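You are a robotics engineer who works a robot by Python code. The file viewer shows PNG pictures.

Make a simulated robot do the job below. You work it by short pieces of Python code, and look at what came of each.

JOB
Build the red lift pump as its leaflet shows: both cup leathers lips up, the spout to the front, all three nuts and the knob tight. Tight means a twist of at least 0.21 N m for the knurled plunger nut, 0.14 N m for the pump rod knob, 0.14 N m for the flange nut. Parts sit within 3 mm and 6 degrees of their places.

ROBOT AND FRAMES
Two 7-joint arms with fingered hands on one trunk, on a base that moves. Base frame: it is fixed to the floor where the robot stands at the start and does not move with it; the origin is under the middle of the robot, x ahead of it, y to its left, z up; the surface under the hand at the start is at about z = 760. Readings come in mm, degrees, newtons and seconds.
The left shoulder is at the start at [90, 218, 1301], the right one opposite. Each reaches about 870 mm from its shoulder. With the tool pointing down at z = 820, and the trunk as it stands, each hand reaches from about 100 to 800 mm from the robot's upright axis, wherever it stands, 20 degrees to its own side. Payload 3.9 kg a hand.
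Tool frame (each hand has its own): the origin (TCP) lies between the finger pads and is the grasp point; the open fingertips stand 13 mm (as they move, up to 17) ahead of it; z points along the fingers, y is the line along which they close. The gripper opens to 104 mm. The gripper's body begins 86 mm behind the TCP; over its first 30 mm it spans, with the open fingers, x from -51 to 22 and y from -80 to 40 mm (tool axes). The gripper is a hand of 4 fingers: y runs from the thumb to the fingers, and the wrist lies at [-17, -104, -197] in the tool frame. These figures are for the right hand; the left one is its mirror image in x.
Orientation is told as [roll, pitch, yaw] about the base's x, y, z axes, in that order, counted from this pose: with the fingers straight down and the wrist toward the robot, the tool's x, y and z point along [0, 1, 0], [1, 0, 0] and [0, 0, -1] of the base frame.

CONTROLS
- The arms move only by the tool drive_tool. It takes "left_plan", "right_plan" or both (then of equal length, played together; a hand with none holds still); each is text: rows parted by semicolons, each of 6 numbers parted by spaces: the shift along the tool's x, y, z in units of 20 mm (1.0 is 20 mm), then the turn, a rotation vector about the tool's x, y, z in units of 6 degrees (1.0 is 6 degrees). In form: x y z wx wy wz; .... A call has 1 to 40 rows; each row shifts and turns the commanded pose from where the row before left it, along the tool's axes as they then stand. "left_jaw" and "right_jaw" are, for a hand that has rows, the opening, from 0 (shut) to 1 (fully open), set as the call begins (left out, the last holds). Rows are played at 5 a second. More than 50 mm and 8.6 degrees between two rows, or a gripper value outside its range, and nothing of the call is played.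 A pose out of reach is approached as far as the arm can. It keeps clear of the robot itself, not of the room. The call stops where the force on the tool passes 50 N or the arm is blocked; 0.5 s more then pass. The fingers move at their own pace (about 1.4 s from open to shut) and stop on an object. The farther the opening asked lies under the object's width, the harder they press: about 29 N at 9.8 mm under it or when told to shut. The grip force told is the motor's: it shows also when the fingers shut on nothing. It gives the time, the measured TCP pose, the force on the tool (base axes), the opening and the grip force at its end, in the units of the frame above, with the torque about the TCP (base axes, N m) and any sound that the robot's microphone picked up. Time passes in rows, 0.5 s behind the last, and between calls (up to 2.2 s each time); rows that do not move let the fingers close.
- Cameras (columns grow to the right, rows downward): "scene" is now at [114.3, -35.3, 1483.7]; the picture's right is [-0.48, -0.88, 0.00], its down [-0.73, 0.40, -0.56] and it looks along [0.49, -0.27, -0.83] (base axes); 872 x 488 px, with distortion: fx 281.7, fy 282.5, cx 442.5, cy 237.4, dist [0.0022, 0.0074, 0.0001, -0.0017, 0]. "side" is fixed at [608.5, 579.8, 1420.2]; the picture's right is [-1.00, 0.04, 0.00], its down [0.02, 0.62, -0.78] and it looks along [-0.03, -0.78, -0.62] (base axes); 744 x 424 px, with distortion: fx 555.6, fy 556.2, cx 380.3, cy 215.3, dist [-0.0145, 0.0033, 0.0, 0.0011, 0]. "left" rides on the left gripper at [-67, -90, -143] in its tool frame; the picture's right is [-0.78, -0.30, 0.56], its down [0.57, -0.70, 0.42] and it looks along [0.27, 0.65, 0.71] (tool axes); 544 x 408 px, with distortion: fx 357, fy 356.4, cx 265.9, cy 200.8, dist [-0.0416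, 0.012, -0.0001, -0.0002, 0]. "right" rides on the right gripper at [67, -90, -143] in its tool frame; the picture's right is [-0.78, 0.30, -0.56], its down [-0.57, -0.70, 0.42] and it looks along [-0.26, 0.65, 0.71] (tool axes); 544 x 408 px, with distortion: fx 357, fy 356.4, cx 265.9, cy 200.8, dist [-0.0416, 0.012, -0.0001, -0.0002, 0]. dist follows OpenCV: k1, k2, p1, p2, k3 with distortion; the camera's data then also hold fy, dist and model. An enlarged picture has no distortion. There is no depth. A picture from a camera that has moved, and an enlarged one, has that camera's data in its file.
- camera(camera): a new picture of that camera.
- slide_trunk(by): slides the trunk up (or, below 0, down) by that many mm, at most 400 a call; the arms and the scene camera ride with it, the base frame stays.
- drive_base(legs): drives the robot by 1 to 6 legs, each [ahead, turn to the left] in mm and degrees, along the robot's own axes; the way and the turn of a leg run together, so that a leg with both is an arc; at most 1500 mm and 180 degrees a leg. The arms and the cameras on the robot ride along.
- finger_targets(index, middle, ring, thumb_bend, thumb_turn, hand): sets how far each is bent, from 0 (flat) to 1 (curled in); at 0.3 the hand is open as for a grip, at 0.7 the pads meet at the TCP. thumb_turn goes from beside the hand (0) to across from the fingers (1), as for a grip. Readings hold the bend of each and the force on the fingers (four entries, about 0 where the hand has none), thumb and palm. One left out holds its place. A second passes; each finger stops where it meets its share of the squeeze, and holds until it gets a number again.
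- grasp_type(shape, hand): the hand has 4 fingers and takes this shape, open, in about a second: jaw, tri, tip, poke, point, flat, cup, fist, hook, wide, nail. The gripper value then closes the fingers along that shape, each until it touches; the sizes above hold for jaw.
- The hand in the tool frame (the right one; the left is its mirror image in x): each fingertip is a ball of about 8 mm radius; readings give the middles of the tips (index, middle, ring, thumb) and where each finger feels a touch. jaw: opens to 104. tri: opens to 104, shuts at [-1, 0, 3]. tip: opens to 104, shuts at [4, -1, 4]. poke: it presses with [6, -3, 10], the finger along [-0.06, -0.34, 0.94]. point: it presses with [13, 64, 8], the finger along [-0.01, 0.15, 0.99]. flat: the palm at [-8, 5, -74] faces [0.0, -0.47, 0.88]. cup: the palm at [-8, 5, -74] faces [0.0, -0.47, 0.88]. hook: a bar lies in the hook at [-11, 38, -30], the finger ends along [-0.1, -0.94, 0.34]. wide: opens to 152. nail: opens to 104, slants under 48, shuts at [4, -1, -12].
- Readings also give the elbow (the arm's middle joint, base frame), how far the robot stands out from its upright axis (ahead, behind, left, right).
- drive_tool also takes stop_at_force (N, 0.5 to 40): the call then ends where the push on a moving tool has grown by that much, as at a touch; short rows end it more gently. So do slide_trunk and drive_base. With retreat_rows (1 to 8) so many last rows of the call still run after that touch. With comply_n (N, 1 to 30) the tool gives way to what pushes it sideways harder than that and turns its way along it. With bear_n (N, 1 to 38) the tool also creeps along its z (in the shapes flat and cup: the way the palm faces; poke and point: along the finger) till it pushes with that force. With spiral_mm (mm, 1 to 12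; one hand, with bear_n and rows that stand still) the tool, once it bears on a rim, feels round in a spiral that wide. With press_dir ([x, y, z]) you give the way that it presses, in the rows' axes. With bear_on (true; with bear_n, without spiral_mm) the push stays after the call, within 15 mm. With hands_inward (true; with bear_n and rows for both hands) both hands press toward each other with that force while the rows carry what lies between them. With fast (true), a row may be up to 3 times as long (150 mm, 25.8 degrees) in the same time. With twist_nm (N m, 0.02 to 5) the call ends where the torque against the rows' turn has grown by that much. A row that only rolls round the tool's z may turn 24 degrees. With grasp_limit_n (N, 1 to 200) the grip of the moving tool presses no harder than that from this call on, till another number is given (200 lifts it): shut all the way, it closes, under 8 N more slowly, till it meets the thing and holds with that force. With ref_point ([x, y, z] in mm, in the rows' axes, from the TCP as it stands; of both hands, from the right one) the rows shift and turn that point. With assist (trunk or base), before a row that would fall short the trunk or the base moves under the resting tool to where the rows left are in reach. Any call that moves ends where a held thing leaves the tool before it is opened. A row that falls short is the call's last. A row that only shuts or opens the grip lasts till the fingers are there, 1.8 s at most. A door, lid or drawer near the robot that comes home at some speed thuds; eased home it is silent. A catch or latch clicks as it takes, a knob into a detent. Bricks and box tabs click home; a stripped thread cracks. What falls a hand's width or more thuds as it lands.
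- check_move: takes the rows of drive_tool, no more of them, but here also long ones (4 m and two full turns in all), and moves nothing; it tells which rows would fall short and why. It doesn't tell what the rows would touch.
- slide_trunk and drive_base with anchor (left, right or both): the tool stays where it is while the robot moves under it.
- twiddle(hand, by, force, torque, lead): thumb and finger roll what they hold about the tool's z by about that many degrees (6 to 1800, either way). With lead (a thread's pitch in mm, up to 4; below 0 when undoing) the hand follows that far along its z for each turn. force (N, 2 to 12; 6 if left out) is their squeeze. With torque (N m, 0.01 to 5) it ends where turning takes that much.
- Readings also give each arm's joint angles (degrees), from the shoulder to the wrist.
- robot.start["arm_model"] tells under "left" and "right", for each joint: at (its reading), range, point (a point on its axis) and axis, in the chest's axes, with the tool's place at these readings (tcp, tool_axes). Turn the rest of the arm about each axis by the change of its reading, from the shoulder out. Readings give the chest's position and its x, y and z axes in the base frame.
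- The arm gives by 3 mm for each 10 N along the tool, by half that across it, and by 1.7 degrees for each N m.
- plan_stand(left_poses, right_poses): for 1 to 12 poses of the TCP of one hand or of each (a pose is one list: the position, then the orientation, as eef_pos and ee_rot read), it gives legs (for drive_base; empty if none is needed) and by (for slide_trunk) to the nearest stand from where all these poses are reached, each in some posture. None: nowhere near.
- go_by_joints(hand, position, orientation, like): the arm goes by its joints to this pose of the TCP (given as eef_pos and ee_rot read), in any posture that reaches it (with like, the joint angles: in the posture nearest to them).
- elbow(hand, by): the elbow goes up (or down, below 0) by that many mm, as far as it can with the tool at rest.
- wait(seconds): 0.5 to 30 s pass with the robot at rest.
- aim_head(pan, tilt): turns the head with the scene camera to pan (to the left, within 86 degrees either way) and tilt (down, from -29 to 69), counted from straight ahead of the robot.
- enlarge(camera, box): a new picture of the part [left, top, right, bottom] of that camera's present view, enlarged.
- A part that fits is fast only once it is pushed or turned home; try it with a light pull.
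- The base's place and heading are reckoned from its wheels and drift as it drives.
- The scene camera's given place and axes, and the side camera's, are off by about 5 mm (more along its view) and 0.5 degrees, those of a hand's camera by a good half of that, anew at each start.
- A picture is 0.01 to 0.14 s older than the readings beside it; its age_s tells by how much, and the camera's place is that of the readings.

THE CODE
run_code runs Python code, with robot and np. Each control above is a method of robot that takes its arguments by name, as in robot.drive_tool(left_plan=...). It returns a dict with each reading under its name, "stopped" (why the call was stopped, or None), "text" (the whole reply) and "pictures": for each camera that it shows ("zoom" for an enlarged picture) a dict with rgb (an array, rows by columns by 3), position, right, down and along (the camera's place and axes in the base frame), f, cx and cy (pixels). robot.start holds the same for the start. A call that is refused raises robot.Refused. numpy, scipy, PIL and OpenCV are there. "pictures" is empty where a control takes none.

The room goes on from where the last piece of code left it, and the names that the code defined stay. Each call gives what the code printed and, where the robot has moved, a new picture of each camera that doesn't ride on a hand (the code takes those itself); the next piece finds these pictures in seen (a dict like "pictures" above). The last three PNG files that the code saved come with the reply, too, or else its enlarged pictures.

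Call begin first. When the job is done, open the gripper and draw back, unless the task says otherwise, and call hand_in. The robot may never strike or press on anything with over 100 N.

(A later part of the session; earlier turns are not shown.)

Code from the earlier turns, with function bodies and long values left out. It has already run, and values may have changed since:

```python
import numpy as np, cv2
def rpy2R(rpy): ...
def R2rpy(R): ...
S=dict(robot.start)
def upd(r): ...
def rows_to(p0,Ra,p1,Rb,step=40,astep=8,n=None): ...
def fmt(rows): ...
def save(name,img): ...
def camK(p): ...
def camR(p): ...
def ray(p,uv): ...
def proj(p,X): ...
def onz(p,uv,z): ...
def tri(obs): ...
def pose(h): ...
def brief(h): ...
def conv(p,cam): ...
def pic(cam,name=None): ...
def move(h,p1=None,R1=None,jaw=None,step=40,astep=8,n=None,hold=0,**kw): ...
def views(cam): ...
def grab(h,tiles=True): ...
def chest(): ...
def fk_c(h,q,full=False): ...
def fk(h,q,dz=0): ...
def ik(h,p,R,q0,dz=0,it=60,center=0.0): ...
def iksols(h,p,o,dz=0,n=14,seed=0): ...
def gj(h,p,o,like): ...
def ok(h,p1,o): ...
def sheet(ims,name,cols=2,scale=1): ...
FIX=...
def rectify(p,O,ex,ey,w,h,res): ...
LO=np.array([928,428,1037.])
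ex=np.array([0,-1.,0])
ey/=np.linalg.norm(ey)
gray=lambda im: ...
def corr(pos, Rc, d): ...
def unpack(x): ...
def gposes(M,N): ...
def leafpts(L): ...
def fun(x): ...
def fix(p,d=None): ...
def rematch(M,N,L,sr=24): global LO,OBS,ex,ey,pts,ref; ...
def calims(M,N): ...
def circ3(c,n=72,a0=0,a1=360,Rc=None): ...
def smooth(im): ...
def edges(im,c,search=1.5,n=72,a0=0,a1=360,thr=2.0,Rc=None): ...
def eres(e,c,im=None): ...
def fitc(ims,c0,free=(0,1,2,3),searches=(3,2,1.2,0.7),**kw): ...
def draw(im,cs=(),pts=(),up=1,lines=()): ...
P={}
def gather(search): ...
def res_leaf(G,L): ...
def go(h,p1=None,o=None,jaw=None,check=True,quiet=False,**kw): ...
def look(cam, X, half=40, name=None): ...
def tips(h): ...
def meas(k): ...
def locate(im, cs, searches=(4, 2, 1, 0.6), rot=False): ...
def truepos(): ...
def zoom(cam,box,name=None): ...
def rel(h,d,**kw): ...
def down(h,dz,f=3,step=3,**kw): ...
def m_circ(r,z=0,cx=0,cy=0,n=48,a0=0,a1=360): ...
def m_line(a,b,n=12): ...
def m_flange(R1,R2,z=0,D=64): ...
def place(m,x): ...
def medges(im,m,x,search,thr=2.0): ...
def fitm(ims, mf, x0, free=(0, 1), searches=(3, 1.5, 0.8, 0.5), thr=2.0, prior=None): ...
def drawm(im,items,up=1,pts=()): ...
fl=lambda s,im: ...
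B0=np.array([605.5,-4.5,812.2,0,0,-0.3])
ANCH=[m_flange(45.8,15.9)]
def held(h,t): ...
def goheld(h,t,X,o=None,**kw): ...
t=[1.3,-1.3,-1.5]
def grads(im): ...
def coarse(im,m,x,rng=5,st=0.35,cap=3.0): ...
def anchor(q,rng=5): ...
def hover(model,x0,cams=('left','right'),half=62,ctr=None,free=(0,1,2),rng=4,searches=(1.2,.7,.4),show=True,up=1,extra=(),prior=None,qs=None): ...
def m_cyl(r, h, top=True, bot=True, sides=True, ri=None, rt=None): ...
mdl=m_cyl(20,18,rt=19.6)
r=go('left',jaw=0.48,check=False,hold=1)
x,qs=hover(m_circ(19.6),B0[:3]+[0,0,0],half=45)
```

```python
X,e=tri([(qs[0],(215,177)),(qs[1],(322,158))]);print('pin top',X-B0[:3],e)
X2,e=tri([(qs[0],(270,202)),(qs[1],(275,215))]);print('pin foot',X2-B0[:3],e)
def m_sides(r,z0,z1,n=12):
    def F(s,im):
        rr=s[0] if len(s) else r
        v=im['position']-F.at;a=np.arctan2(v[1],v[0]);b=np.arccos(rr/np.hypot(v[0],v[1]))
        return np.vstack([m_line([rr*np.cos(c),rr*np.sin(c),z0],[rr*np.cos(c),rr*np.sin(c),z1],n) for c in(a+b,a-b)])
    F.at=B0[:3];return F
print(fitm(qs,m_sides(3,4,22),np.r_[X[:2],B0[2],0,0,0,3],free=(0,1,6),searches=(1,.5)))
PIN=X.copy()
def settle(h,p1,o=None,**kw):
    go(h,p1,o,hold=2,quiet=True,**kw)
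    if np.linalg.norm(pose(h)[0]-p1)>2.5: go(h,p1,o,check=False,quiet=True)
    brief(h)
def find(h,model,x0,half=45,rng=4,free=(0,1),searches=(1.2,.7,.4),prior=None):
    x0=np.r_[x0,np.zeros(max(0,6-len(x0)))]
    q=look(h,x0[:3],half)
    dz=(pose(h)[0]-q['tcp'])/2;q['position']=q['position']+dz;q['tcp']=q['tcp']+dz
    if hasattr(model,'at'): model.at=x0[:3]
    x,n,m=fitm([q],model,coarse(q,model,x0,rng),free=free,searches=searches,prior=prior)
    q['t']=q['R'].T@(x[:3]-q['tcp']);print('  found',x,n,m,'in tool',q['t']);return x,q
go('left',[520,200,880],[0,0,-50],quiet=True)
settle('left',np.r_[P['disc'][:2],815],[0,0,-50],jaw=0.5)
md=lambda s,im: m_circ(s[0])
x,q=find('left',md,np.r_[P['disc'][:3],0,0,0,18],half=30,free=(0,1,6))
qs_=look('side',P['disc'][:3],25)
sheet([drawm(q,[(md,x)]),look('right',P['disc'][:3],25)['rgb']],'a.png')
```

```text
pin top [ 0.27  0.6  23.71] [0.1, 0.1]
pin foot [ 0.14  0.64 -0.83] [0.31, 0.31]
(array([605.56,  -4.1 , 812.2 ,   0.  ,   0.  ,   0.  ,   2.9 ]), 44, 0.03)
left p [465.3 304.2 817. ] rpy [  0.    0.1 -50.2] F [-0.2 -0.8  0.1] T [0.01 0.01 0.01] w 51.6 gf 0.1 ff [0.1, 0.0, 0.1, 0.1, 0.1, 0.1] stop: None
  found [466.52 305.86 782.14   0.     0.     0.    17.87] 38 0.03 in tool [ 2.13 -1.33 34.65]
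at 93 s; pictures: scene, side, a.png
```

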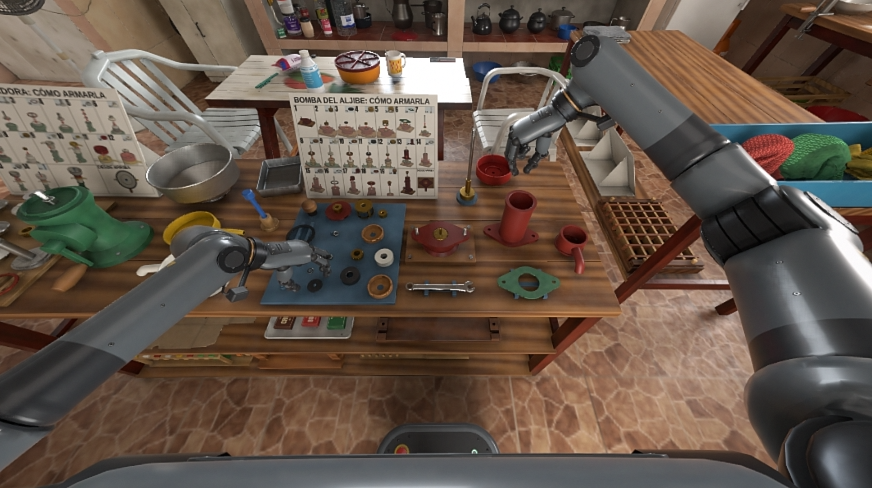

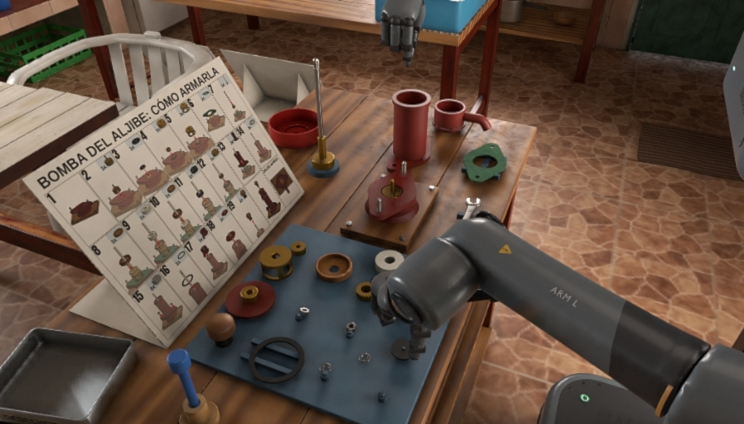

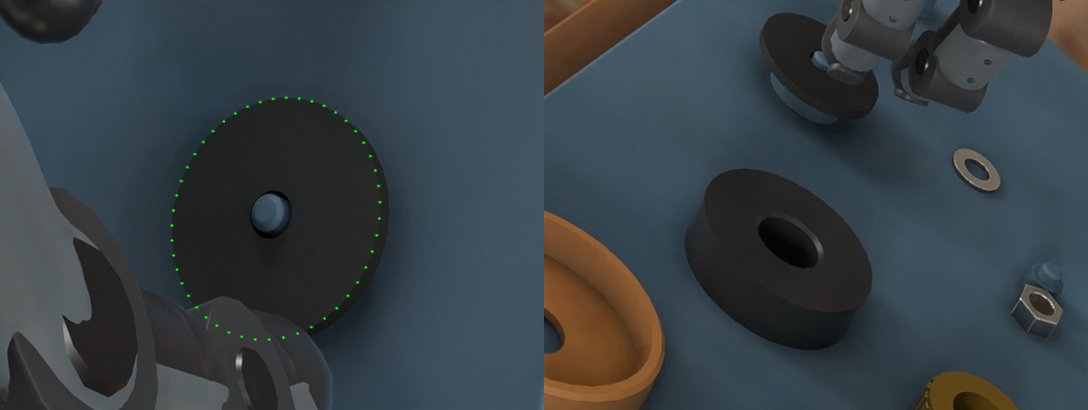

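```python
def approach(h,model,x,q,tdes,half=35,pre=8,f=3,**kw):
    # bring the found thing to tdes in the tool frame: first to pre mm over it, look again, then down
    d=q['R']@(q['t']-np.array(tdes,float))
    rel(h,d+[0,0,pre],step=12,hold=1,quiet=True)
    x,q=find(h,model,x,half,rng=2.5,**kw)
    d=q['R']@(q['t']-np.array(tdes,float))
    r=rel(h,d,step=2,stop_at_force=f)
    return x,q
def shut(h,f):
    r=go(h,jaw=0.0,check=False,grasp_limit_n=f,hold=1);print(S[h+'_fingertips']);return r
def sounds(r): 
    s=[l for l in r['text'].split('\n') if 'sound' in l.lower() or 'hear' in l.lower()]
    if s: print(s)
md=m_circ(17.9)
x,q=approach('left',md,x[:6],q,[0.9,-0.9,2.3])
shut('left',6)
x0,q0=find('left',md,x,30,rng=2)
r=rel('left',[0,0,20],step=4);sounds(r)
x1,q1=find('left',md,held('left',q0['t']),30,rng=2)
sheet([drawm(q0,[(md,x0)]),drawm(q1,[(md,x1)]),look('right',x1[:3],25)['rgb']],'a.png',cols=3,scale=0.8)
```

```text
found [466.38 305.29 782.14   0.     0.     0.  ] 39 0.06 in tool [ 0.23 -0.44  9.22]
left p [467.  304.5 783.2] rpy [ -0.1   0.1 -50.1] F [0.3 0.1 0.1] T [ 0.    0.02 -0.01] w 51.6 gf 0.2 ff [0.1, 0.1, 0.1, 0.0, 0.0, 0.1] stop: None
left p [466.8 304.3 784.3] rpy [  0.    0.1 -50.1] F [-0.   1.1  0.9] T [0.02 0.02 0.  ] w 29.2 gf 4.3 ff [2.3, 1.6, 0.0, 0.1, 4.3, 0.0] stop: None
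[[-8.6, 20.4, 3.4], [11.5, 21.1, 2.9], [29.6, -6.8, -56.8], [-0.5, -23.6, 3.2]]
  found [465.08 305.25 782.14   0.     0.     0.  ] 20 0.04 in tool [-1.08 -1.04  1.77]
left p [467.2 304.2 803.3] rpy [ -0.1   0.1 -50.2] F [-0.3 -0.  -0.9] T [ 0.   -0.01  0.03] w 29.3 gf 3.6 ff [2.5, 1.7, 0.0, 0.1, 3.9, 0.0] stop: None
  found [465.45 304.15 801.54   0.     0.     0.  ] 22 0.06 in tool [-1.17 -0.81  1.79]
at 99 s; pictures: scene, side, a.png
```

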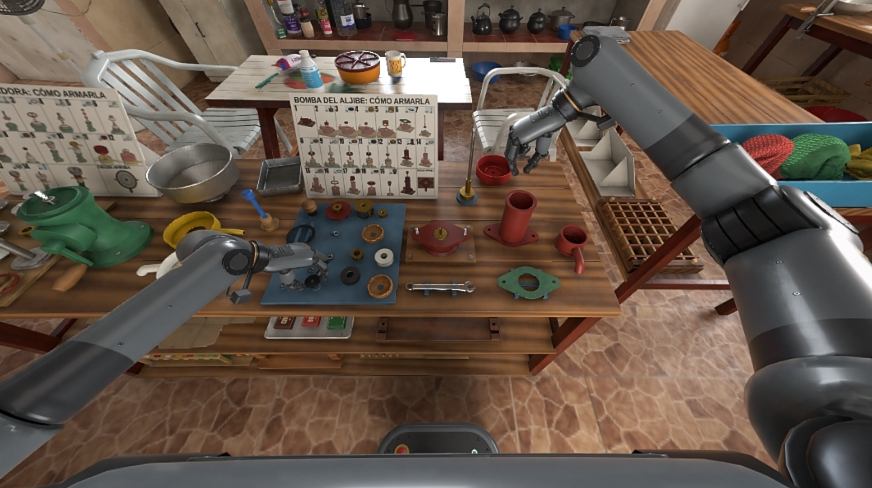

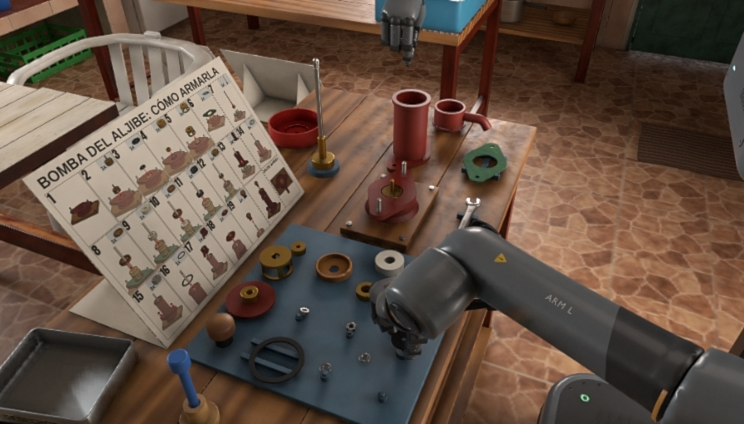

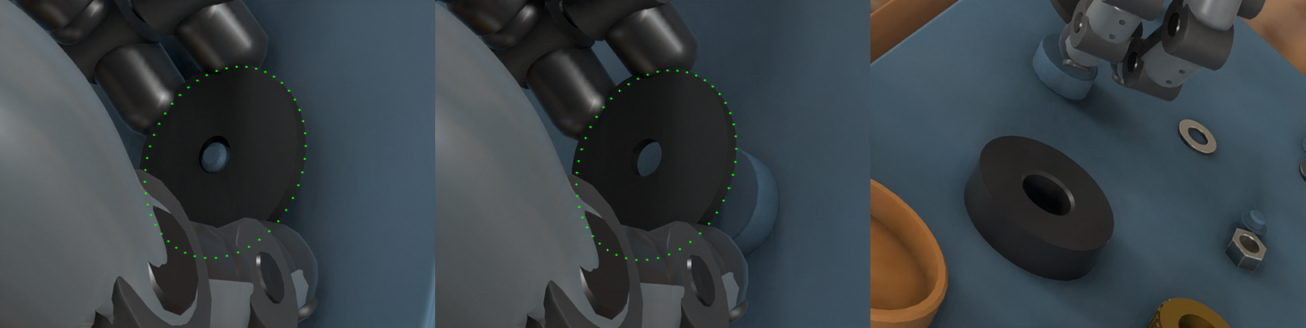

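```python
def m_disc(r,h,ri,rt=None):
    # upright ring, origin at the top middle
    def F(s,im):
        v=im['position']-F.at;a=np.degrees(np.arctan2(v[1],v[0]));el=np.arctan2(v[2],np.hypot(v[0],v[1]))
        o=[m_circ(rt or r),m_circ(ri,n=28),m_circ(r,-h,n=24,a0=a-75,a1=a+75)]
        sh=h/np.tan(el)
        if sh<1.6*ri:
            b=np.degrees(np.arccos(sh/2/ri))-8;o.append(m_circ(ri,-h,n=10,a0=a+180-b,a1=a+180+b))
        if h>7:
            b=np.degrees(np.arccos(r/np.hypot(v[0],v[1])))
            for sg in(1,-1):
                c=np.radians(a+sg*b);o.append(m_line([r*np.cos(c),r*np.sin(c),-0.15*h],[r*np.cos(c),r*np.sin(c),-0.85*h],max(4,int(h/2))))
        return np.vstack(o)
    F.at=B0[:3];return F
md=m_disc(17.9,3,3.5)
x1,q1=find('left',md,held('left',[0.6,-0.9,1.8]),30,rng=2);t=q1['t'];md.at=B0[:3]
go('left',[500,250,880],[0,0,-40],quiet=True)
def carry(h,t,X,o,pre=25):
    R=rpy2R(o) if np.ndim(o)==1 else o
    p=np.array(X,float)-R@np.array(t,float)
    go(h,[p[0],p[1],max(p[2]+pre,pose(h)[0][2])],R,hold=2,quiet=True)
    go(h,p+[0,0,6],R,step=15,hold=1,quiet=True,check=False)
    go(h,p,R,step=3,check=False,stop_at_force=3)
carry('left',t,PIN+[0,0,7],[0,0,-20])
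x,qs=hover(md,held('left',t),half=50,rng=3)
```

```text
found [467.36 303.53 801.5    0.     0.     0.  ] 64 0.08 in tool [-0.1   0.89  1.82]
left p [604.4  -2.4 844.2] rpy [ -0.2   0.2 -19.7] F [ 0.5 -0.7 -0.5] T [0.02 0.01 0.01] w 28.1 gf 5.8 ff [3.4, 2.2, 0.0, 0.0, 5.1, 0.0] stop: None
  left anch (array([-0.3,  0.9,  0. ]), 52, 0.08) off [-0.55  2.44 30.18] 45 0.17
  right anch (array([-2.2,  0.1, -1.3]), 73, 0.04) off [-0.95  3.09 30.18] 70 0.12
  ray miss [0.07, 0.07]  joint off [-1.04  2.38 30.87] [0. 0. 0.] 113 0.15
at 104 s; pictures: scene, side, a.png
```

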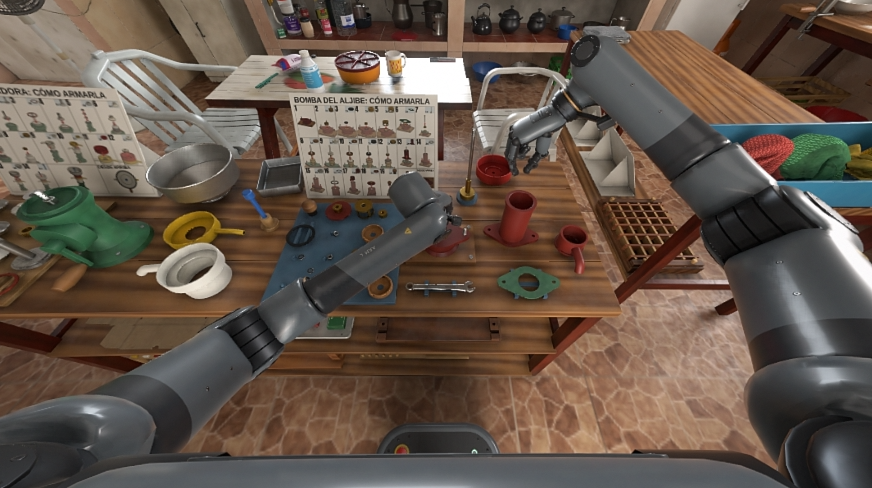

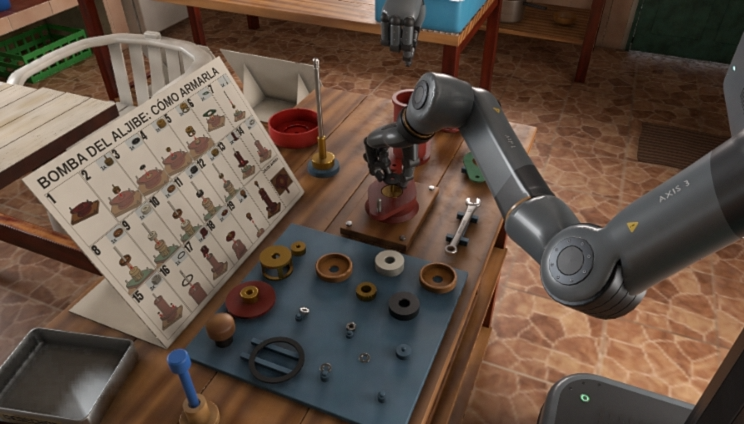

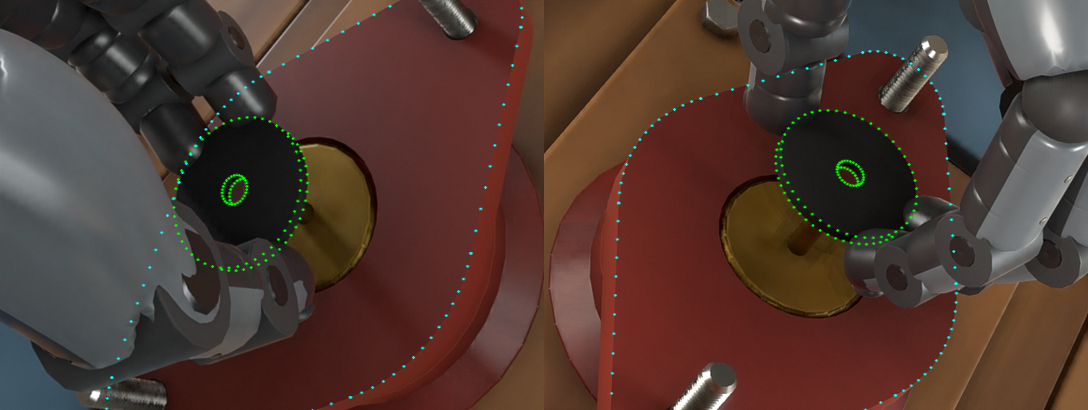

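```python
import io,contextlib
def servo(h,model,x,target,tol=0.35,ztol=1.2,it=6,**kw):
    for k in range(it):
        d=np.array(target,float)-x[:3]
        if np.hypot(d[0],d[1])<tol and abs(d[2])<ztol: break
        if abs(d[2])<ztol*0.6: d[2]=0
        g=1 if np.linalg.norm(d)>1.5 else 0.85
        rel(h,d*g,step=3,quiet=True,hold=1)
        x=x.copy();x[:3]+=d*g
        with contextlib.redirect_stdout(io.StringIO()): x,qs=hover(model,x,rng=2.5,**kw)
        servo.qs=qs
        print('  err',x[:3]-target,[q['anch'][1] for q in qs],[(q['x'][:2]-x[:2]).round(1) for q in qs],'F',S[h+'_contact_force'])
    return x
PIN[:2]=B0[:2]+[0.15,0.5]
x=servo('left',md,x,PIN+[0,0,4.5],half=50)
z0=pose('left')[0][2];r=down('left',22,2,step=1);print('went',z0-pose('left')[0][2])
x[2]-=z0-pose('left')[0][2];x,qs=hover(md,x,half=50,rng=3)
```

```text
err [ 0.34 -0.5  -0.41] [48, 71] [array([-0.2, -0. ]), array([ 0. , -0.3])] F [-0.2, 0.4, -0.2]
  err [ 0.36 -0.12 -0.61] [51, 74] [array([-0.1, -0. ]), array([-0. , -0.2])] F [0.3, -0.1, -0.2]
  err [ 0.37 -0.01 -0.64] [52, 72] [array([-0., -0.]), array([-0., -0.])] F [-0.4, 0.1, 0.1]
  err [-0.47  1.29 -1.07] [50, 72] [array([-0.3, -0.1]), array([-0. , -0.4])] F [-0.1, 0.4, 0.8]
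  err [-0.23 -0.08  0.26] [50, 73] [array([0.2, 0.1]), array([-0. ,  0.2])] F [0.3, -0.8, 0.4]
left p [606.5  -7.5 825.2] rpy [ -0.2   0.2 -19.7] F [-0.6 -0.1  0.1] T [-0.01  0.02 -0.02] w 28.8 gf 5.8 ff [3.3, 2.0, 0.0, 0.1, 5.5, 0.0] stop: stopped in row 19 (left hand): the force on the tool changed by as much as was asked; the commanded pose now lies on the row's line, as far along as the tool got
went 16.399999999999977
  left anch (array([-1.2, -0.1,  0. ]), 42, 0.06) off [-0.45 -0.95 12.07] 59 0.11
  right anch (array([-2.2, -0. , -1.1]), 72, 0.06) off [-0.43 -0.89 12.07] 71 0.13
  ray miss [0.02, 0.02]  joint off [-0.42 -0.93 12.06] [0. 0. 0.] 133 0.12
at 112 s; pictures: scene, side, a.png
```

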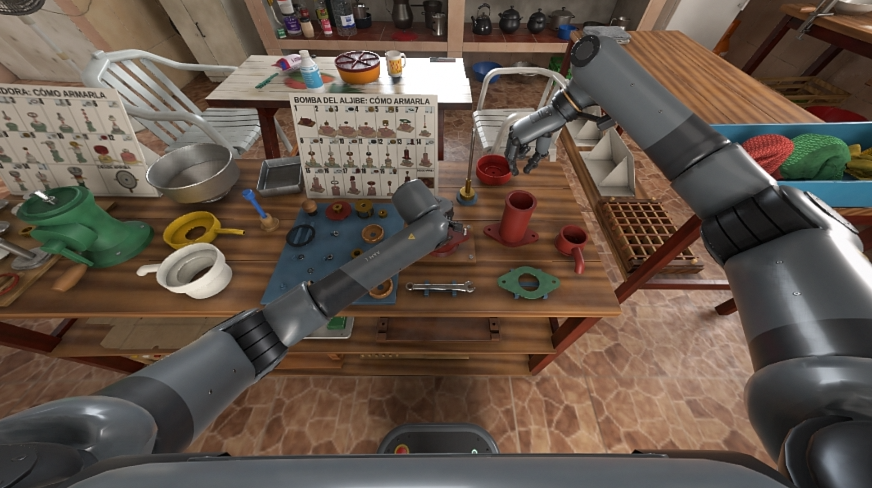

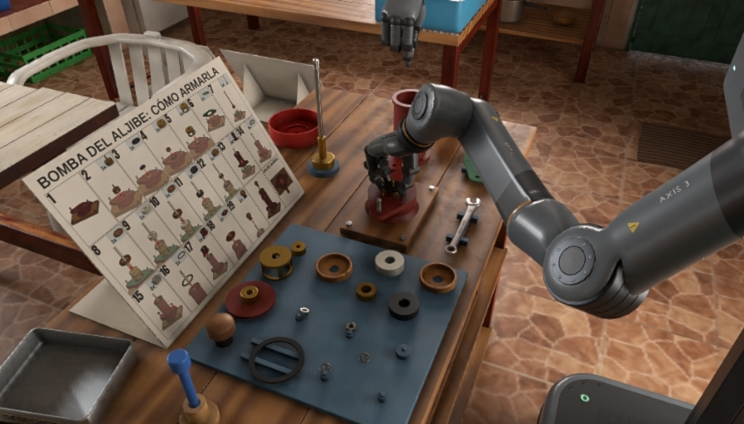

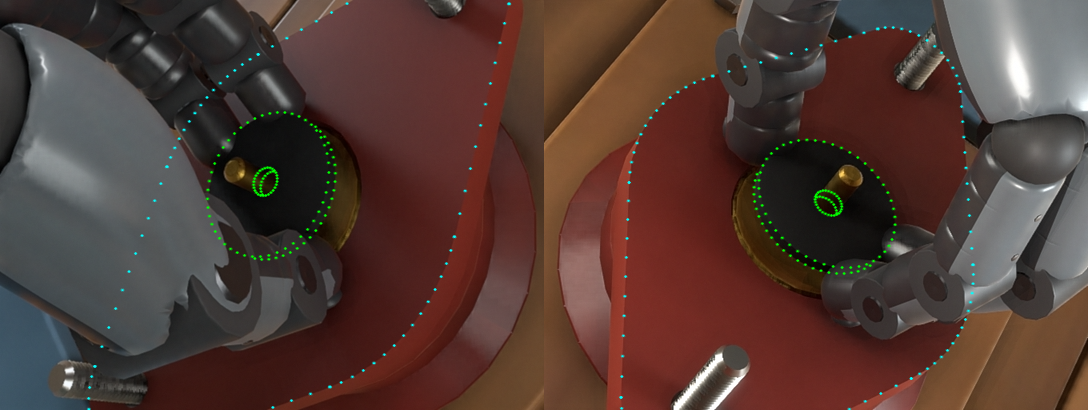

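```python
r=go('left',jaw=0.42,check=False,hold=1);sounds(r)
rel('left',[0,0,50],step=15,hold=1)
x,qs=hover(md,B0[:3]+[0,0,3],half=45,rng=2)
X,e=tri([(q,proj(q,np.r_[x[:2],PIN[2]])) for q in qs]);print(fitm(qs,m_sides(3,8,21),np.r_[x[:2],B0[2],0,0,0,2.9],free=(0,1),searches=(1.5,1,.5)))
mw=m_disc(12.8,11.3,3.3)
settle('left',np.r_[P['weight'][:2],875],[0,0,-20],jaw=0.38)
settle('left',np.r_[P['weight'][:2],820],[0,0,-20])
xw,q=find('left',mw,P['weight'][:3],30)
save('b.png',drawm(q,[(mw,xw)]))
```

```text
left p [606.5  -7.5 825. ] rpy [ -0.2   0.2 -19.7] F [ 0.4 -0.9  0.2] T [ 0.03  0.03 -0.01] w 44.6 gf 0.0 ff [0.2, 0.0, 0.1, 0.0, 0.0, 0.1] stop: None
left p [605.4  -6.4 876. ] rpy [ -0.2   0.1 -19.7] F [ 0.1  0.2 -0.1] T [0.01 0.01 0.01] w 44.9 gf 0.0 ff [0.1, 0.0, 0.0, 0.1, 0.1, 0.1] stop: None
  left anch (array([-1.7,  1. ,  2.1]), 50, 0.04) off [-0.48  0.02  3.  ] 84 0.05
  right anch (array([-2.2,  0.1, -1.3]), 72, 0.05) off [-0.27 -0.25  3.  ] 89 0.05
  ray miss [0.01, 0.01]  joint off [-0.27  0.09  2.58] [0. 0. 0.] 173 0.06
(array([605.08,  -4.85, 812.2 ,   0.  ,   0.  ,   0.  ,   2.9 ]), 42, 0.04)
left p [710.6 168.7 872.3] rpy [ -0.   -0.1 -20.3] F [-0.5 -0.2 -0.7] T [-0.01 -0.    0.01] w 40.2 gf 0.1 ff [0.0, 0.0, 0.1, 0.0, 0.1, 0.0] stop: None
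left p [710.8 171.8 820.2] rpy [ -0.1   0.2 -20. ] F [-0.3  0.4 -0.8] T [0.04 0.03 0.03] w 40.7 gf 0.1 ff [0.1, 0.0, 0.0, 0.0, 0.0, 0.1] stop: None
  found [712.01 169.46 781.81   0.     0.     0.  ] 67 0.16 in tool [-1.47  2.42 37.78]
at 118 s; pictures: scene, side, a.png, b.png
```

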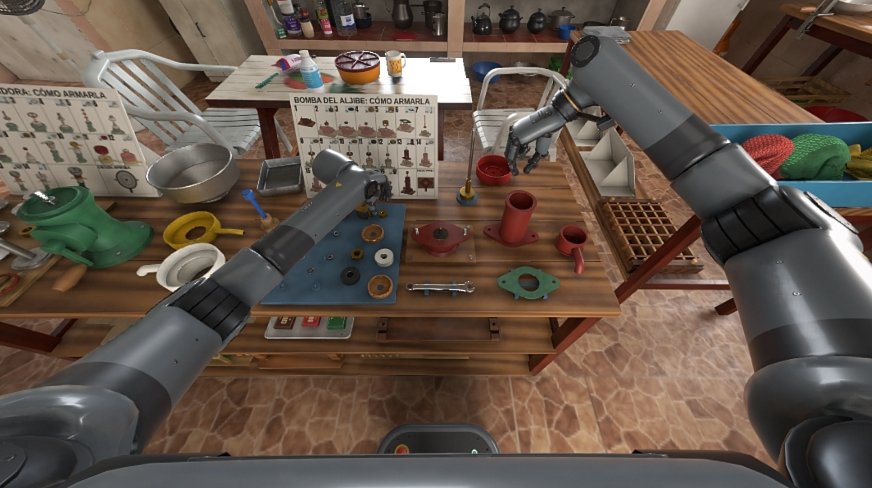

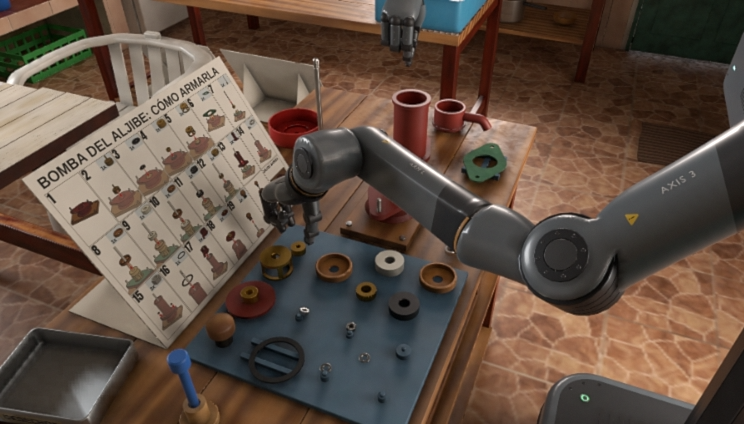

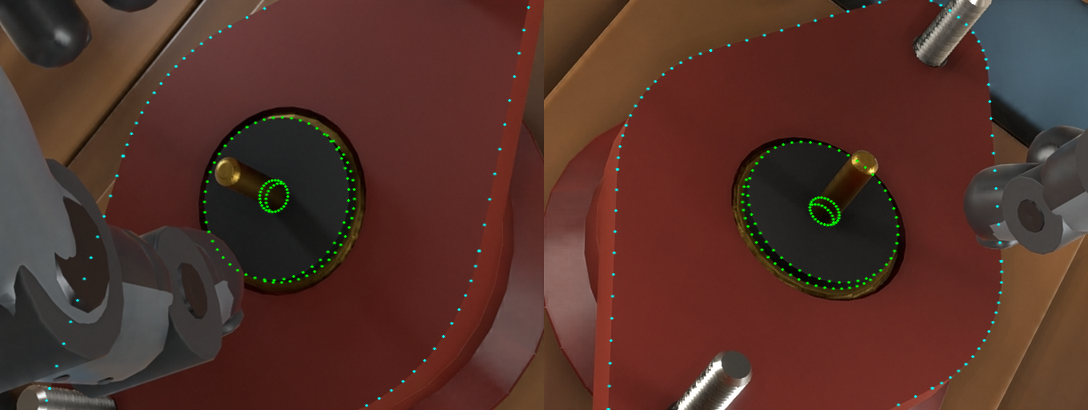

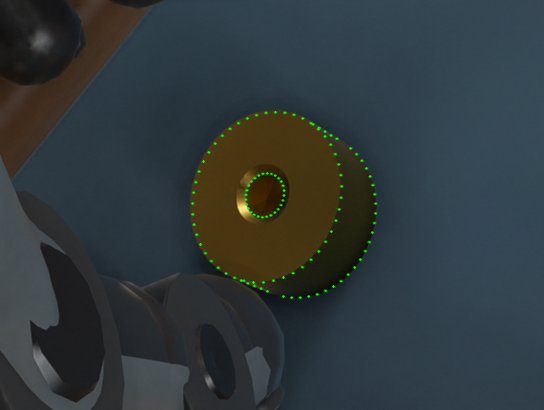

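```python
mw=m_disc(12.8,11.3,4.4)
xw,q=approach('left',mw,xw,q,[0.9,-0.3,2.0],half=30)
shut('left',8)
x0,q0=find('left',mw,xw,30,rng=2.5)
r=rel('left',[0,0,25],step=5);sounds(r)
x1,q1=find('left',mw,held('left',q0['t']),30,rng=2);t=q1['t'];mw.at=B0[:3]
save('b.png',drawm(q1,[(mw,x1)]))
rel('left',[-20,0,75],quiet=True)
PIN[:2]=[605.1,-4.8]
carry('left',t,PIN+[0,0,15],[0,0,-20])
x,qs=hover(mw,held('left',t),half=50,rng=3)
x=servo('left',mw,x,PIN+[0,0,13],half=50,tol=0.4)
```

```text
found [711.14 170.3  781.81   0.     0.     0.  ] 61 0.16 in tool [ 1.35 -1.94  9.61]
left p [710.2 168.5 784.6] rpy [ -0.1   0.2 -20. ] F [ 0.5 -1.  -0.8] T [ 0.    0.   -0.02] w 40.7 gf 0.0 ff [0.0, 0.0, 0.1, 0.0, 0.0, 0.0] stop: None
left p [709.9 168.5 784.7] rpy [ -0.1   0.2 -20. ] F [-1.1  0.4 -0.1] T [ 0.01 -0.04  0.  ] w 16.2 gf 5.9 ff [1.1, 3.6, 0.0, 0.0, 4.7, 0.0] stop: None
[[-8.6, 12.4, 4.3], [10.6, 16.0, 3.4], [30.7, -7.3, -55.9], [0.3, -20.6, 2.2]]
  found [708.98 171.84 781.81   0.     0.     0.  ] 50 0.11 in tool [ 2.56 -2.02  2.27]
left p [709.6 167.3 808.2] rpy [ -0.1   0.1 -20. ] F [-0.4 -0.8 -0.4] T [-0.03 -0.03  0.  ] w 15.9 gf 8.2 ff [2.0, 4.9, 0.0, 0.0, 7.0, 0.1] stop: None
  found [708.53 171.39 805.93   0.     0.     0.  ] 45 0.15 in tool [ 2.96 -2.23  2.18]
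left p [607.4  -9.  853.5] rpy [  0.2  -0.1 -19.9] F [ 0.1  0.2 -0.6] T [-0.01 -0.01  0.01] w 16.3 gf 7.4 ff [1.4, 6.3, 0.0, 0.0, 7.9, 0.0] stop: None
  left anch (array([-2.4,  1.8, -0.1]), 56, 0.06) off [-1.73 -0.2  39.13] 51 0.14
  right anch (array([-2.2,  0. , -1.2]), 66, 0.04) off [-1.44 -0.15 39.13] 57 0.09
  ray miss [0.1, 0.1]  joint off [-1.65 -0.19 39.15] [0. 0. 0.] 104 0.13
  err [ 0.01  1.12 -1.32] [52, 70] [array([-1.4, -0.6]), array([ 0. , -1.2])] F [-0.2, -0.2, -0.7]
  err [-0.8  -1.44  1.02] [55, 70] [array([-0.6,  0.9]), array([0.4, 1. ])] F [-0.3, -0.1, -0.6]
  err [ 0.54 -0.17 -0.58] [56, 68] [array([-0.6, -0.2]), array([ 0.3, -0.5])] F [-0.9, -0.5, -0.3]
  err [-0.08 -0.76  0.34] [53, 71] [array([0.6, 0.1]), array([0.3, 1. ])] F [0.8, -0.3, -0.9]
  err [-1.    0.36 -0.38] [56, 73] [array([-0.8, -0.1]), array([ 0.3, -0.6])] F [0.4, -0.1, -0.7]
  err [0.59 0.59 0.16] [54, 72] [array([0.3, 0.1]), array([0.2, 0.6])] F [0.0, 0.1, -0.9]
at 131 s; pictures: scene, side, b.png, a.png
```

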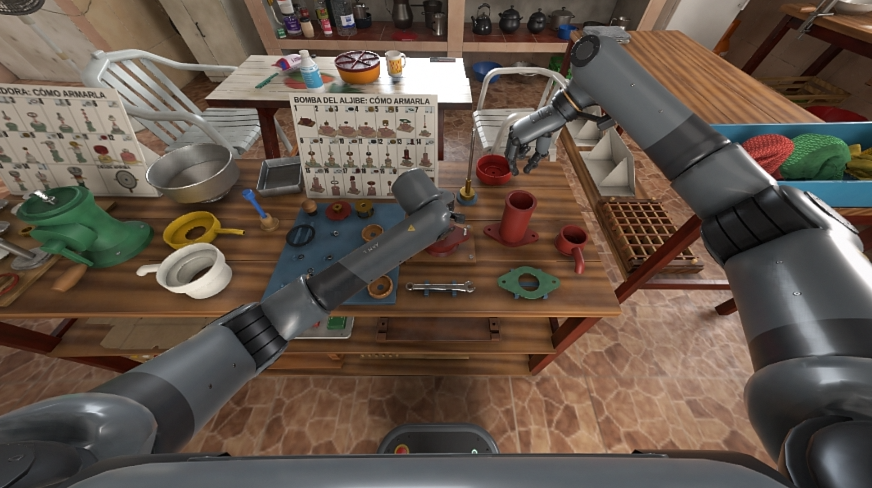

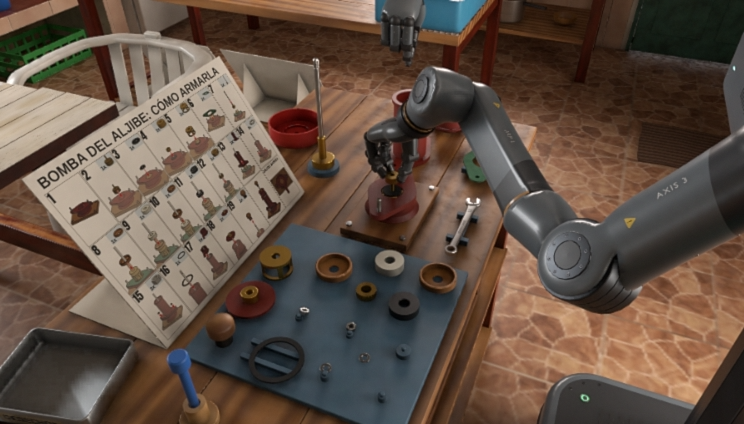

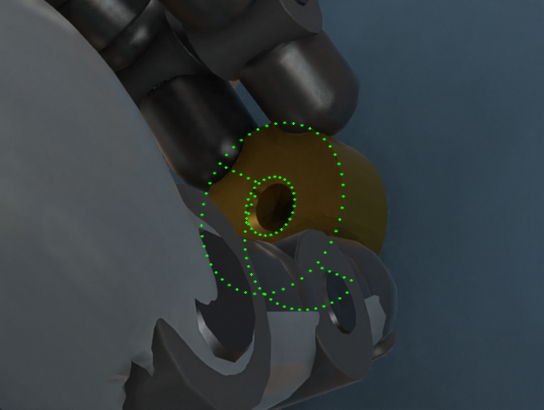

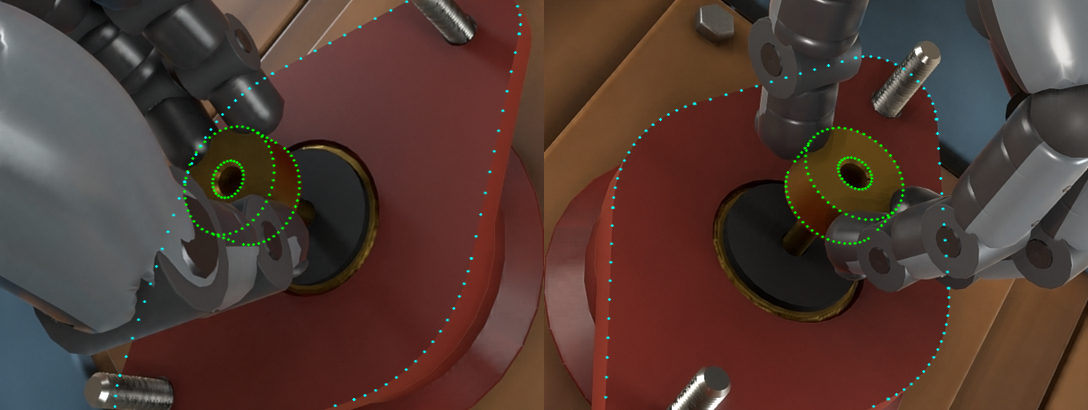

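```python
def servo(h,model,x,target,tol=0.5,it=3,**kw):
    # averages the offset between commanded and seen place; returns the correction still due
    c=np.zeros(3);offs=[]
    for k in range(it+1):
        offs.append(x[:3]-c);w=np.array([0.3 if (i==0 and len(offs)>1) else 1 for i in range(len(offs))])
        d=np.array(target,float)-(np.average(offs,0,w)+c)
        if k==it or (k>0 and np.hypot(d[0],d[1])<tol and abs(d[2])<1.2): break
        rel(h,d,step=3,quiet=True,hold=1);c+=d
        x=x.copy();x[:3]=target
        with contextlib.redirect_stdout(io.StringIO()): x,qs=hover(model,x,rng=2.5,**kw)
        servo.qs=qs
        print('  err',x[:3]-target,[q['anch'][1] for q in qs],[(q['x'][:2]-x[:2]).round(1) for q in qs],'F',S[h+'_contact_force'])
    return x,d
def insert(h,d,depth,f=2,step=1,**kw):
    p,R=pose(h);n=int(np.ceil(depth/step))
    rows=[np.r_[R.T@np.array([d[0],d[1],0])/20,0,0,0]]+[np.r_[R.T@np.array([0,0,-depth/n])/20,0,0,0]]*n
    r=upd(robot.drive_tool(**{h+'_plan':fmt(rows)},stop_at_force=f,**kw));brief(h);sounds(r)
    dz=p[2]-pose(h)[0][2];print('went',round(dz,1));return dz
dz=insert('left',[-0.6,-0.5],26)
x[2]-=dz;x,qs=hover(mw,x,half=50,rng=3)
```

```text
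left p [607.6  -9.  829.1] rpy [  0.3  -0.1 -19.9] F [ 0.2 -0.4  0.7] T [-0.   -0.02  0.  ] w 16.7 gf 8.2 ff [1.5, 6.5, 0.1, 0.1, 8.1, 0.0] stop: stopped in row 25 (left hand): the force on the tool changed by as much as was asked; the commanded pose now lies on the row's line, as far along as the tool got
went 20.2
  left anch (array([-0.3,  0.6,  1.3]), 45, 0.09) off [-2.05 -0.52 16.67] 59 0.12
  right anch (array([-2.2,  0. , -1.2]), 69, 0.04) off [-0.44 -1.57 16.67] 62 0.12
  ray miss [0.11, 0.11]  joint off [-0.5  -0.08 14.76] [0. 0. 0.] 96 0.18
at 136 s; pictures: scene, side, a.png
```

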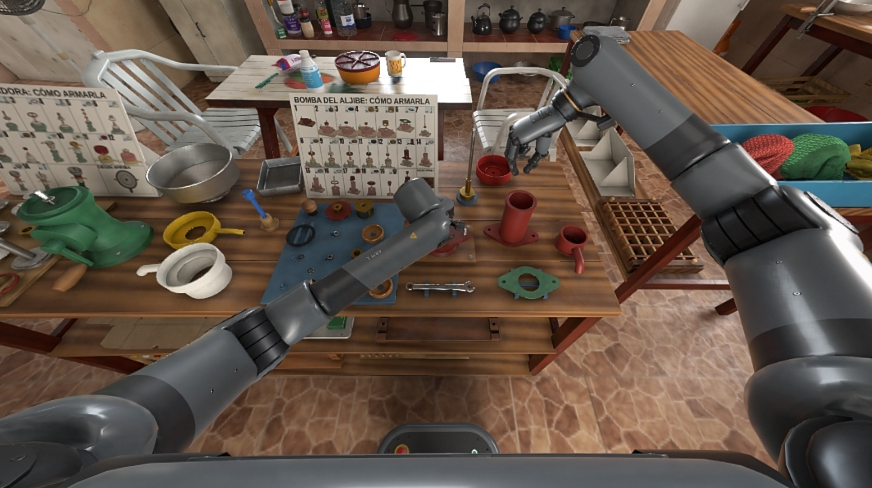

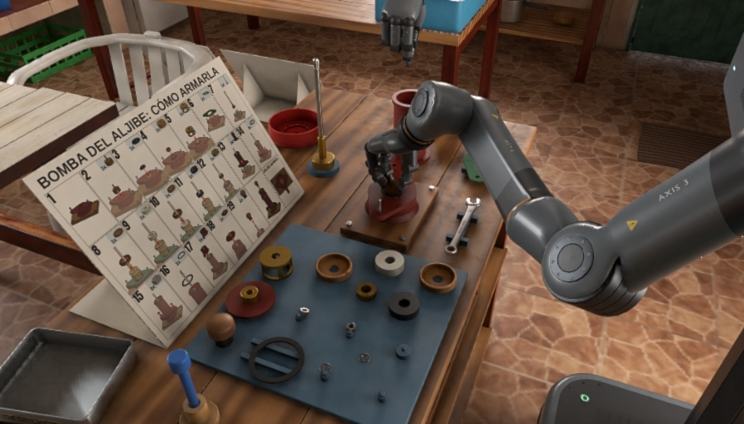

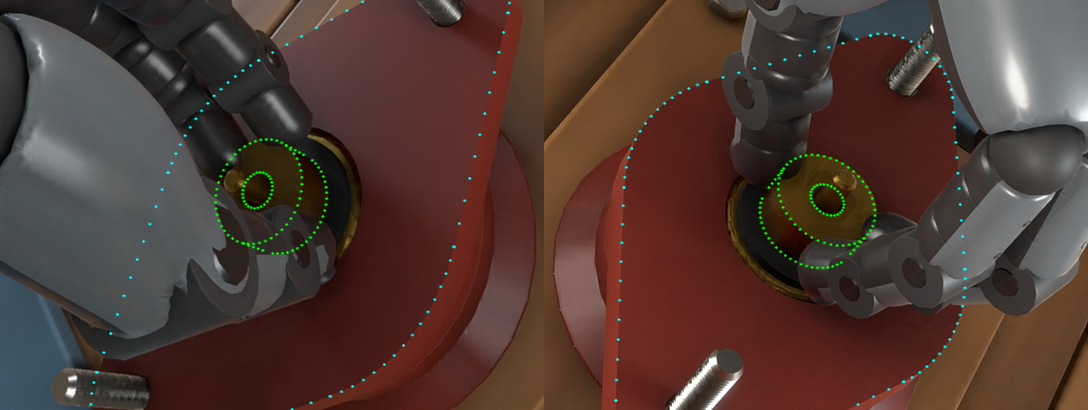

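```python
r=go('left',jaw=0.3,check=False,hold=1);sounds(r)
rel('left',[0,0,55],step=15,hold=1)
x,qs=hover(mw,B0[:3]+[0,0,14.8],half=45,rng=2,show=False)
mc=lambda s,im: np.vstack([m_circ(25.8),m_circ(6.6,n=24)])
settle('left',[715,220,880],[0,0,-15],jaw=0.64)
settle('left',np.r_[P['cage'][:2],840],[0,0,-15])
xc,q=find('left',mc,P['cage'][:3],40)
sheet([drawm(q,[(mc,xc)]),look('right',P['cage'][:3]-[0,0,15],25)['rgb']],'a.png')
def leafpt(a,b): return LO+ex*a+ey*b
q5=look('left',leafpt(262,90),35);q8=look('scene',leafpt(262,90),35)
sheet([rectify(q8,leafpt(232,30),ex,ey,125,85,0.16),rectify(fix(FIX['scene'][2]),leafpt(5,115),ex,ey,125,85,0.16)],'b.png')
```

```text
left p [607.   -9.4 827.7] rpy [  0.2  -0.1 -19.9] F [-0.3 -0.1  1. ] T [0.   0.   0.02] w 31.2 gf 0.1 ff [0.0, 0.0, 0.0, 0.0, 0.0, 0.1] stop: None
left p [607.2  -8.1 884.1] rpy [  0.2  -0.2 -19.9] F [ 0.6 -0.2  0.6] T [0.   0.02 0.03] w 31.3 gf 0.0 ff [0.0, 0.1, 0.1, 0.0, 0.0, 0.1] stop: None
  left anch (array([-1.4,  0.3,  1.4]), 52, 0.05) off [-1.07 -0.13 14.8 ] 61 0.19
  right anch (array([-2.2,  0.1, -1.2]), 77, 0.05) off [-0.57 -0.34 14.8 ] 56 0.18
  ray miss [0.13, 0.13]  joint off [-0.84 -0.18 14.75] [0. 0. 0.] 113 0.19
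left p [714.2 220.4 878.6] rpy [ -0.3   0.2 -14.8] F [-0.4  0.5  0.2] T [-0.03 -0.03  0.03] w 65.8 gf 0.0 ff [0.1, 0.0, 0.1, 0.1, 0.0, 0.1] stop: None
left p [720.7 223.7 841.5] rpy [ -0.2  -0.2 -14.9] F [0.2 0.4 0. ] T [0.02 0.02 0.01] w 66.0 gf 0.2 ff [0.0, 0.0, 0.0, 0.0, 0.0, 0.0] stop: None
  found [722.06 224.46 803.     0.     0.     0.  ] 48 0.09 in tool [ 1.31  0.56 38.22]
at 142 s; pictures: scene, side, a.png, b.png
```

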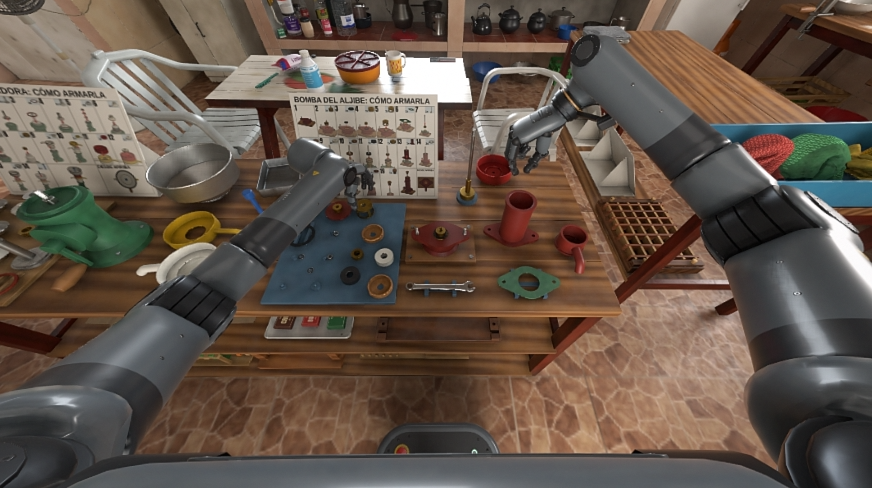

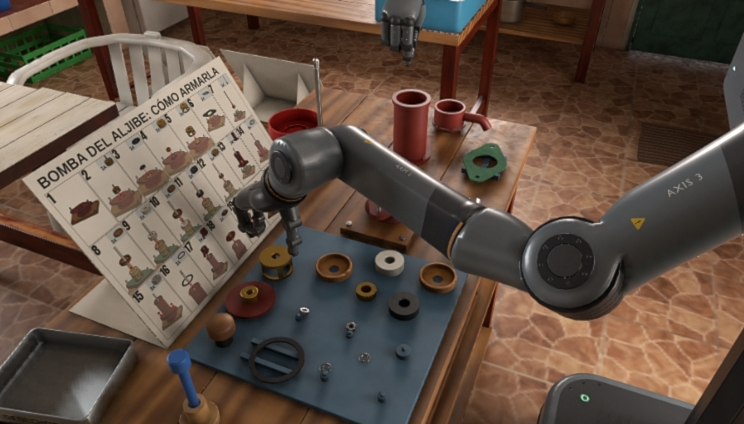

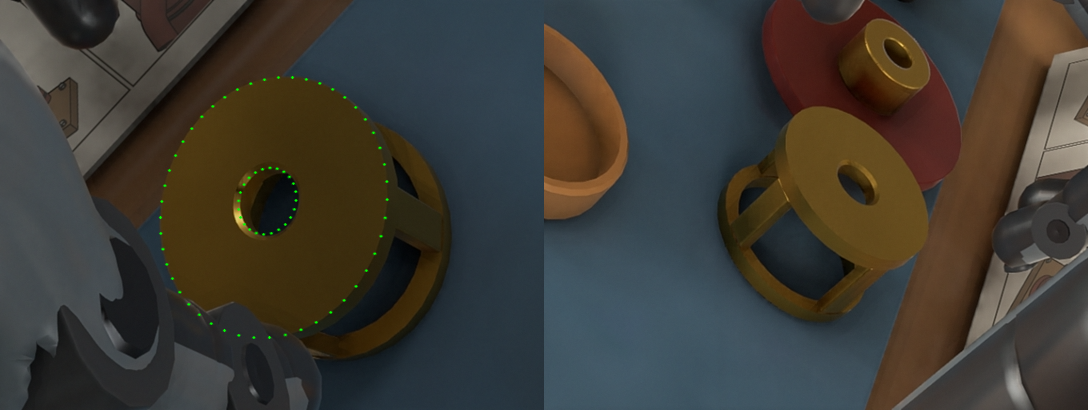

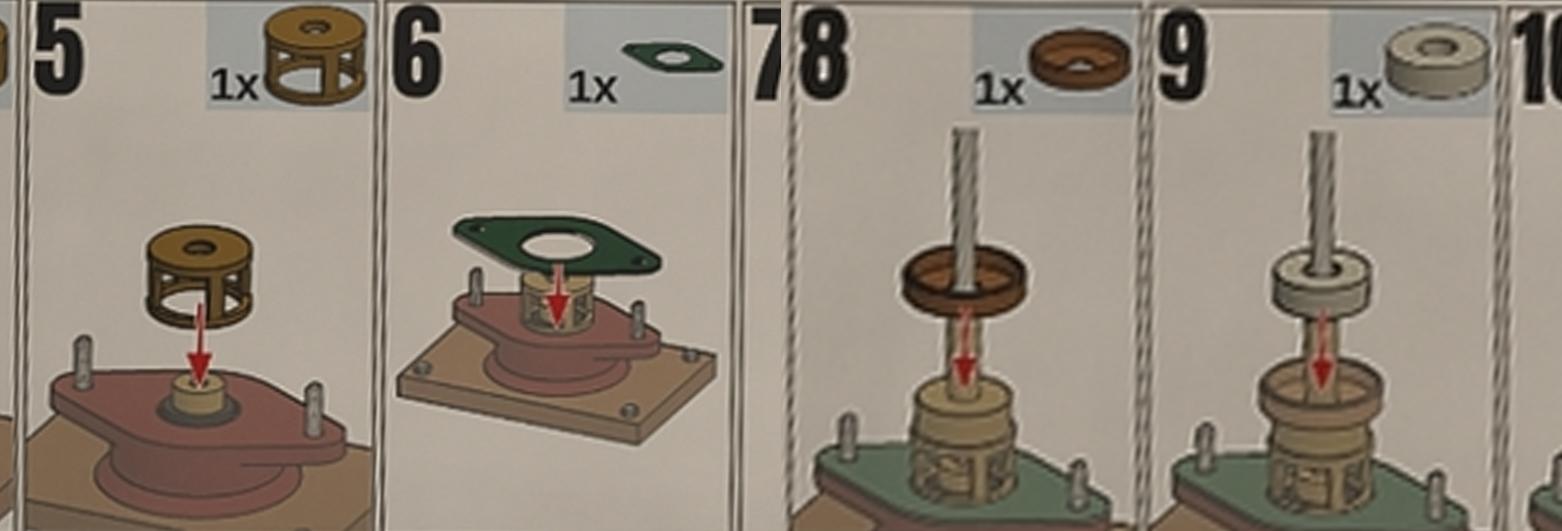

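```python
def oncyl(q,uv,c,r):
    o,v=ray(q,uv);a=v[:2]@v[:2];b=2*(o[:2]-c[:2])@v[:2];cc=((o[:2]-c[:2])**2).sum()-r*r;s=(-b-np.sqrt(b*b-4*a*cc))/2/a;X=o+s*v
    return round(np.degrees(np.arctan2(X[1]-c[1],X[0]-c[0])),1),round(X[2],1)
for uv in[(397,189),(395,237),(440,213),(440,253),(396,170),(389,215)]: print(uv,oncyl(q,uv,xc,25.7))
xc,q=approach('left',mc,xc,q,[0.9,-0.9,1.6],half=40)
shut('left',8)
x0,q0=find('left',mc,xc,40,rng=2.5)
r=rel('left',[0,0,25],step=5);sounds(r)
x1,q1=find('left',mc,held('left',q0['t']),40,rng=2);t=q1['t']
sheet([drawm(q0,[(mc,x0)]),drawm(q1,[(mc,x1)])],'a.png')
```

```text
(397, 189) (np.float64(-127.9), np.float64(797.9))
(395, 237) (np.float64(-147.6), np.float64(797.0))
(440, 213) (np.float64(-126.5), np.float64(776.0))
(440, 253) (np.float64(-144.3), np.float64(775.3))
(396, 170) (np.float64(-118.9), np.float64(796.9))
(389, 215) (np.float64(-140.6), np.float64(801.2))
  found [721.45 224.91 803.     0.     0.     0.  ] 39 0.05 in tool [-0.56 -0.4   9.38]
left p [722.5 223.4 805.7] rpy [ -0.2  -0.2 -14.9] F [-0.6 -0.9 -0.4] T [-0.01  0.03 -0.02] w 66.0 gf 0.0 ff [0.0, 0.0, 0.1, 0.0, 0.0, 0.0] stop: None
left p [722.8 223.2 805.7] rpy [ -0.2  -0.2 -14.9] F [ 1.  -0.6  0.5] T [ 0.03 -0.01  0.  ] w 43.9 gf 7.8 ff [3.4, 4.6, 0.0, 0.0, 7.4, 0.1] stop: None
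[[-9.2, 27.0, 4.0], [11.6, 29.4, 4.4], [29.9, -7.4, -59.8], [0.1, -32.3, 2.7]]
  found [721.68 224.64 803.     0.     0.     0.  ] 28 0.09 in tool [ 0.81 -1.51  2.35]
left p [721.9 224.2 829.9] rpy [ -0.2  -0.2 -14.9] F [-0.2 -0.1 -1.3] T [0.01 0.03 0.  ] w 43.5 gf 8.1 ff [3.4, 4.2, 0.1, 0.0, 7.4, 0.1] stop: None
  found [719.28 224.56 827.54   0.     0.     0.  ] 35 0.09 in tool [-0.19 -2.64  1.81]
at 148 s; pictures: scene, side, a.png
```

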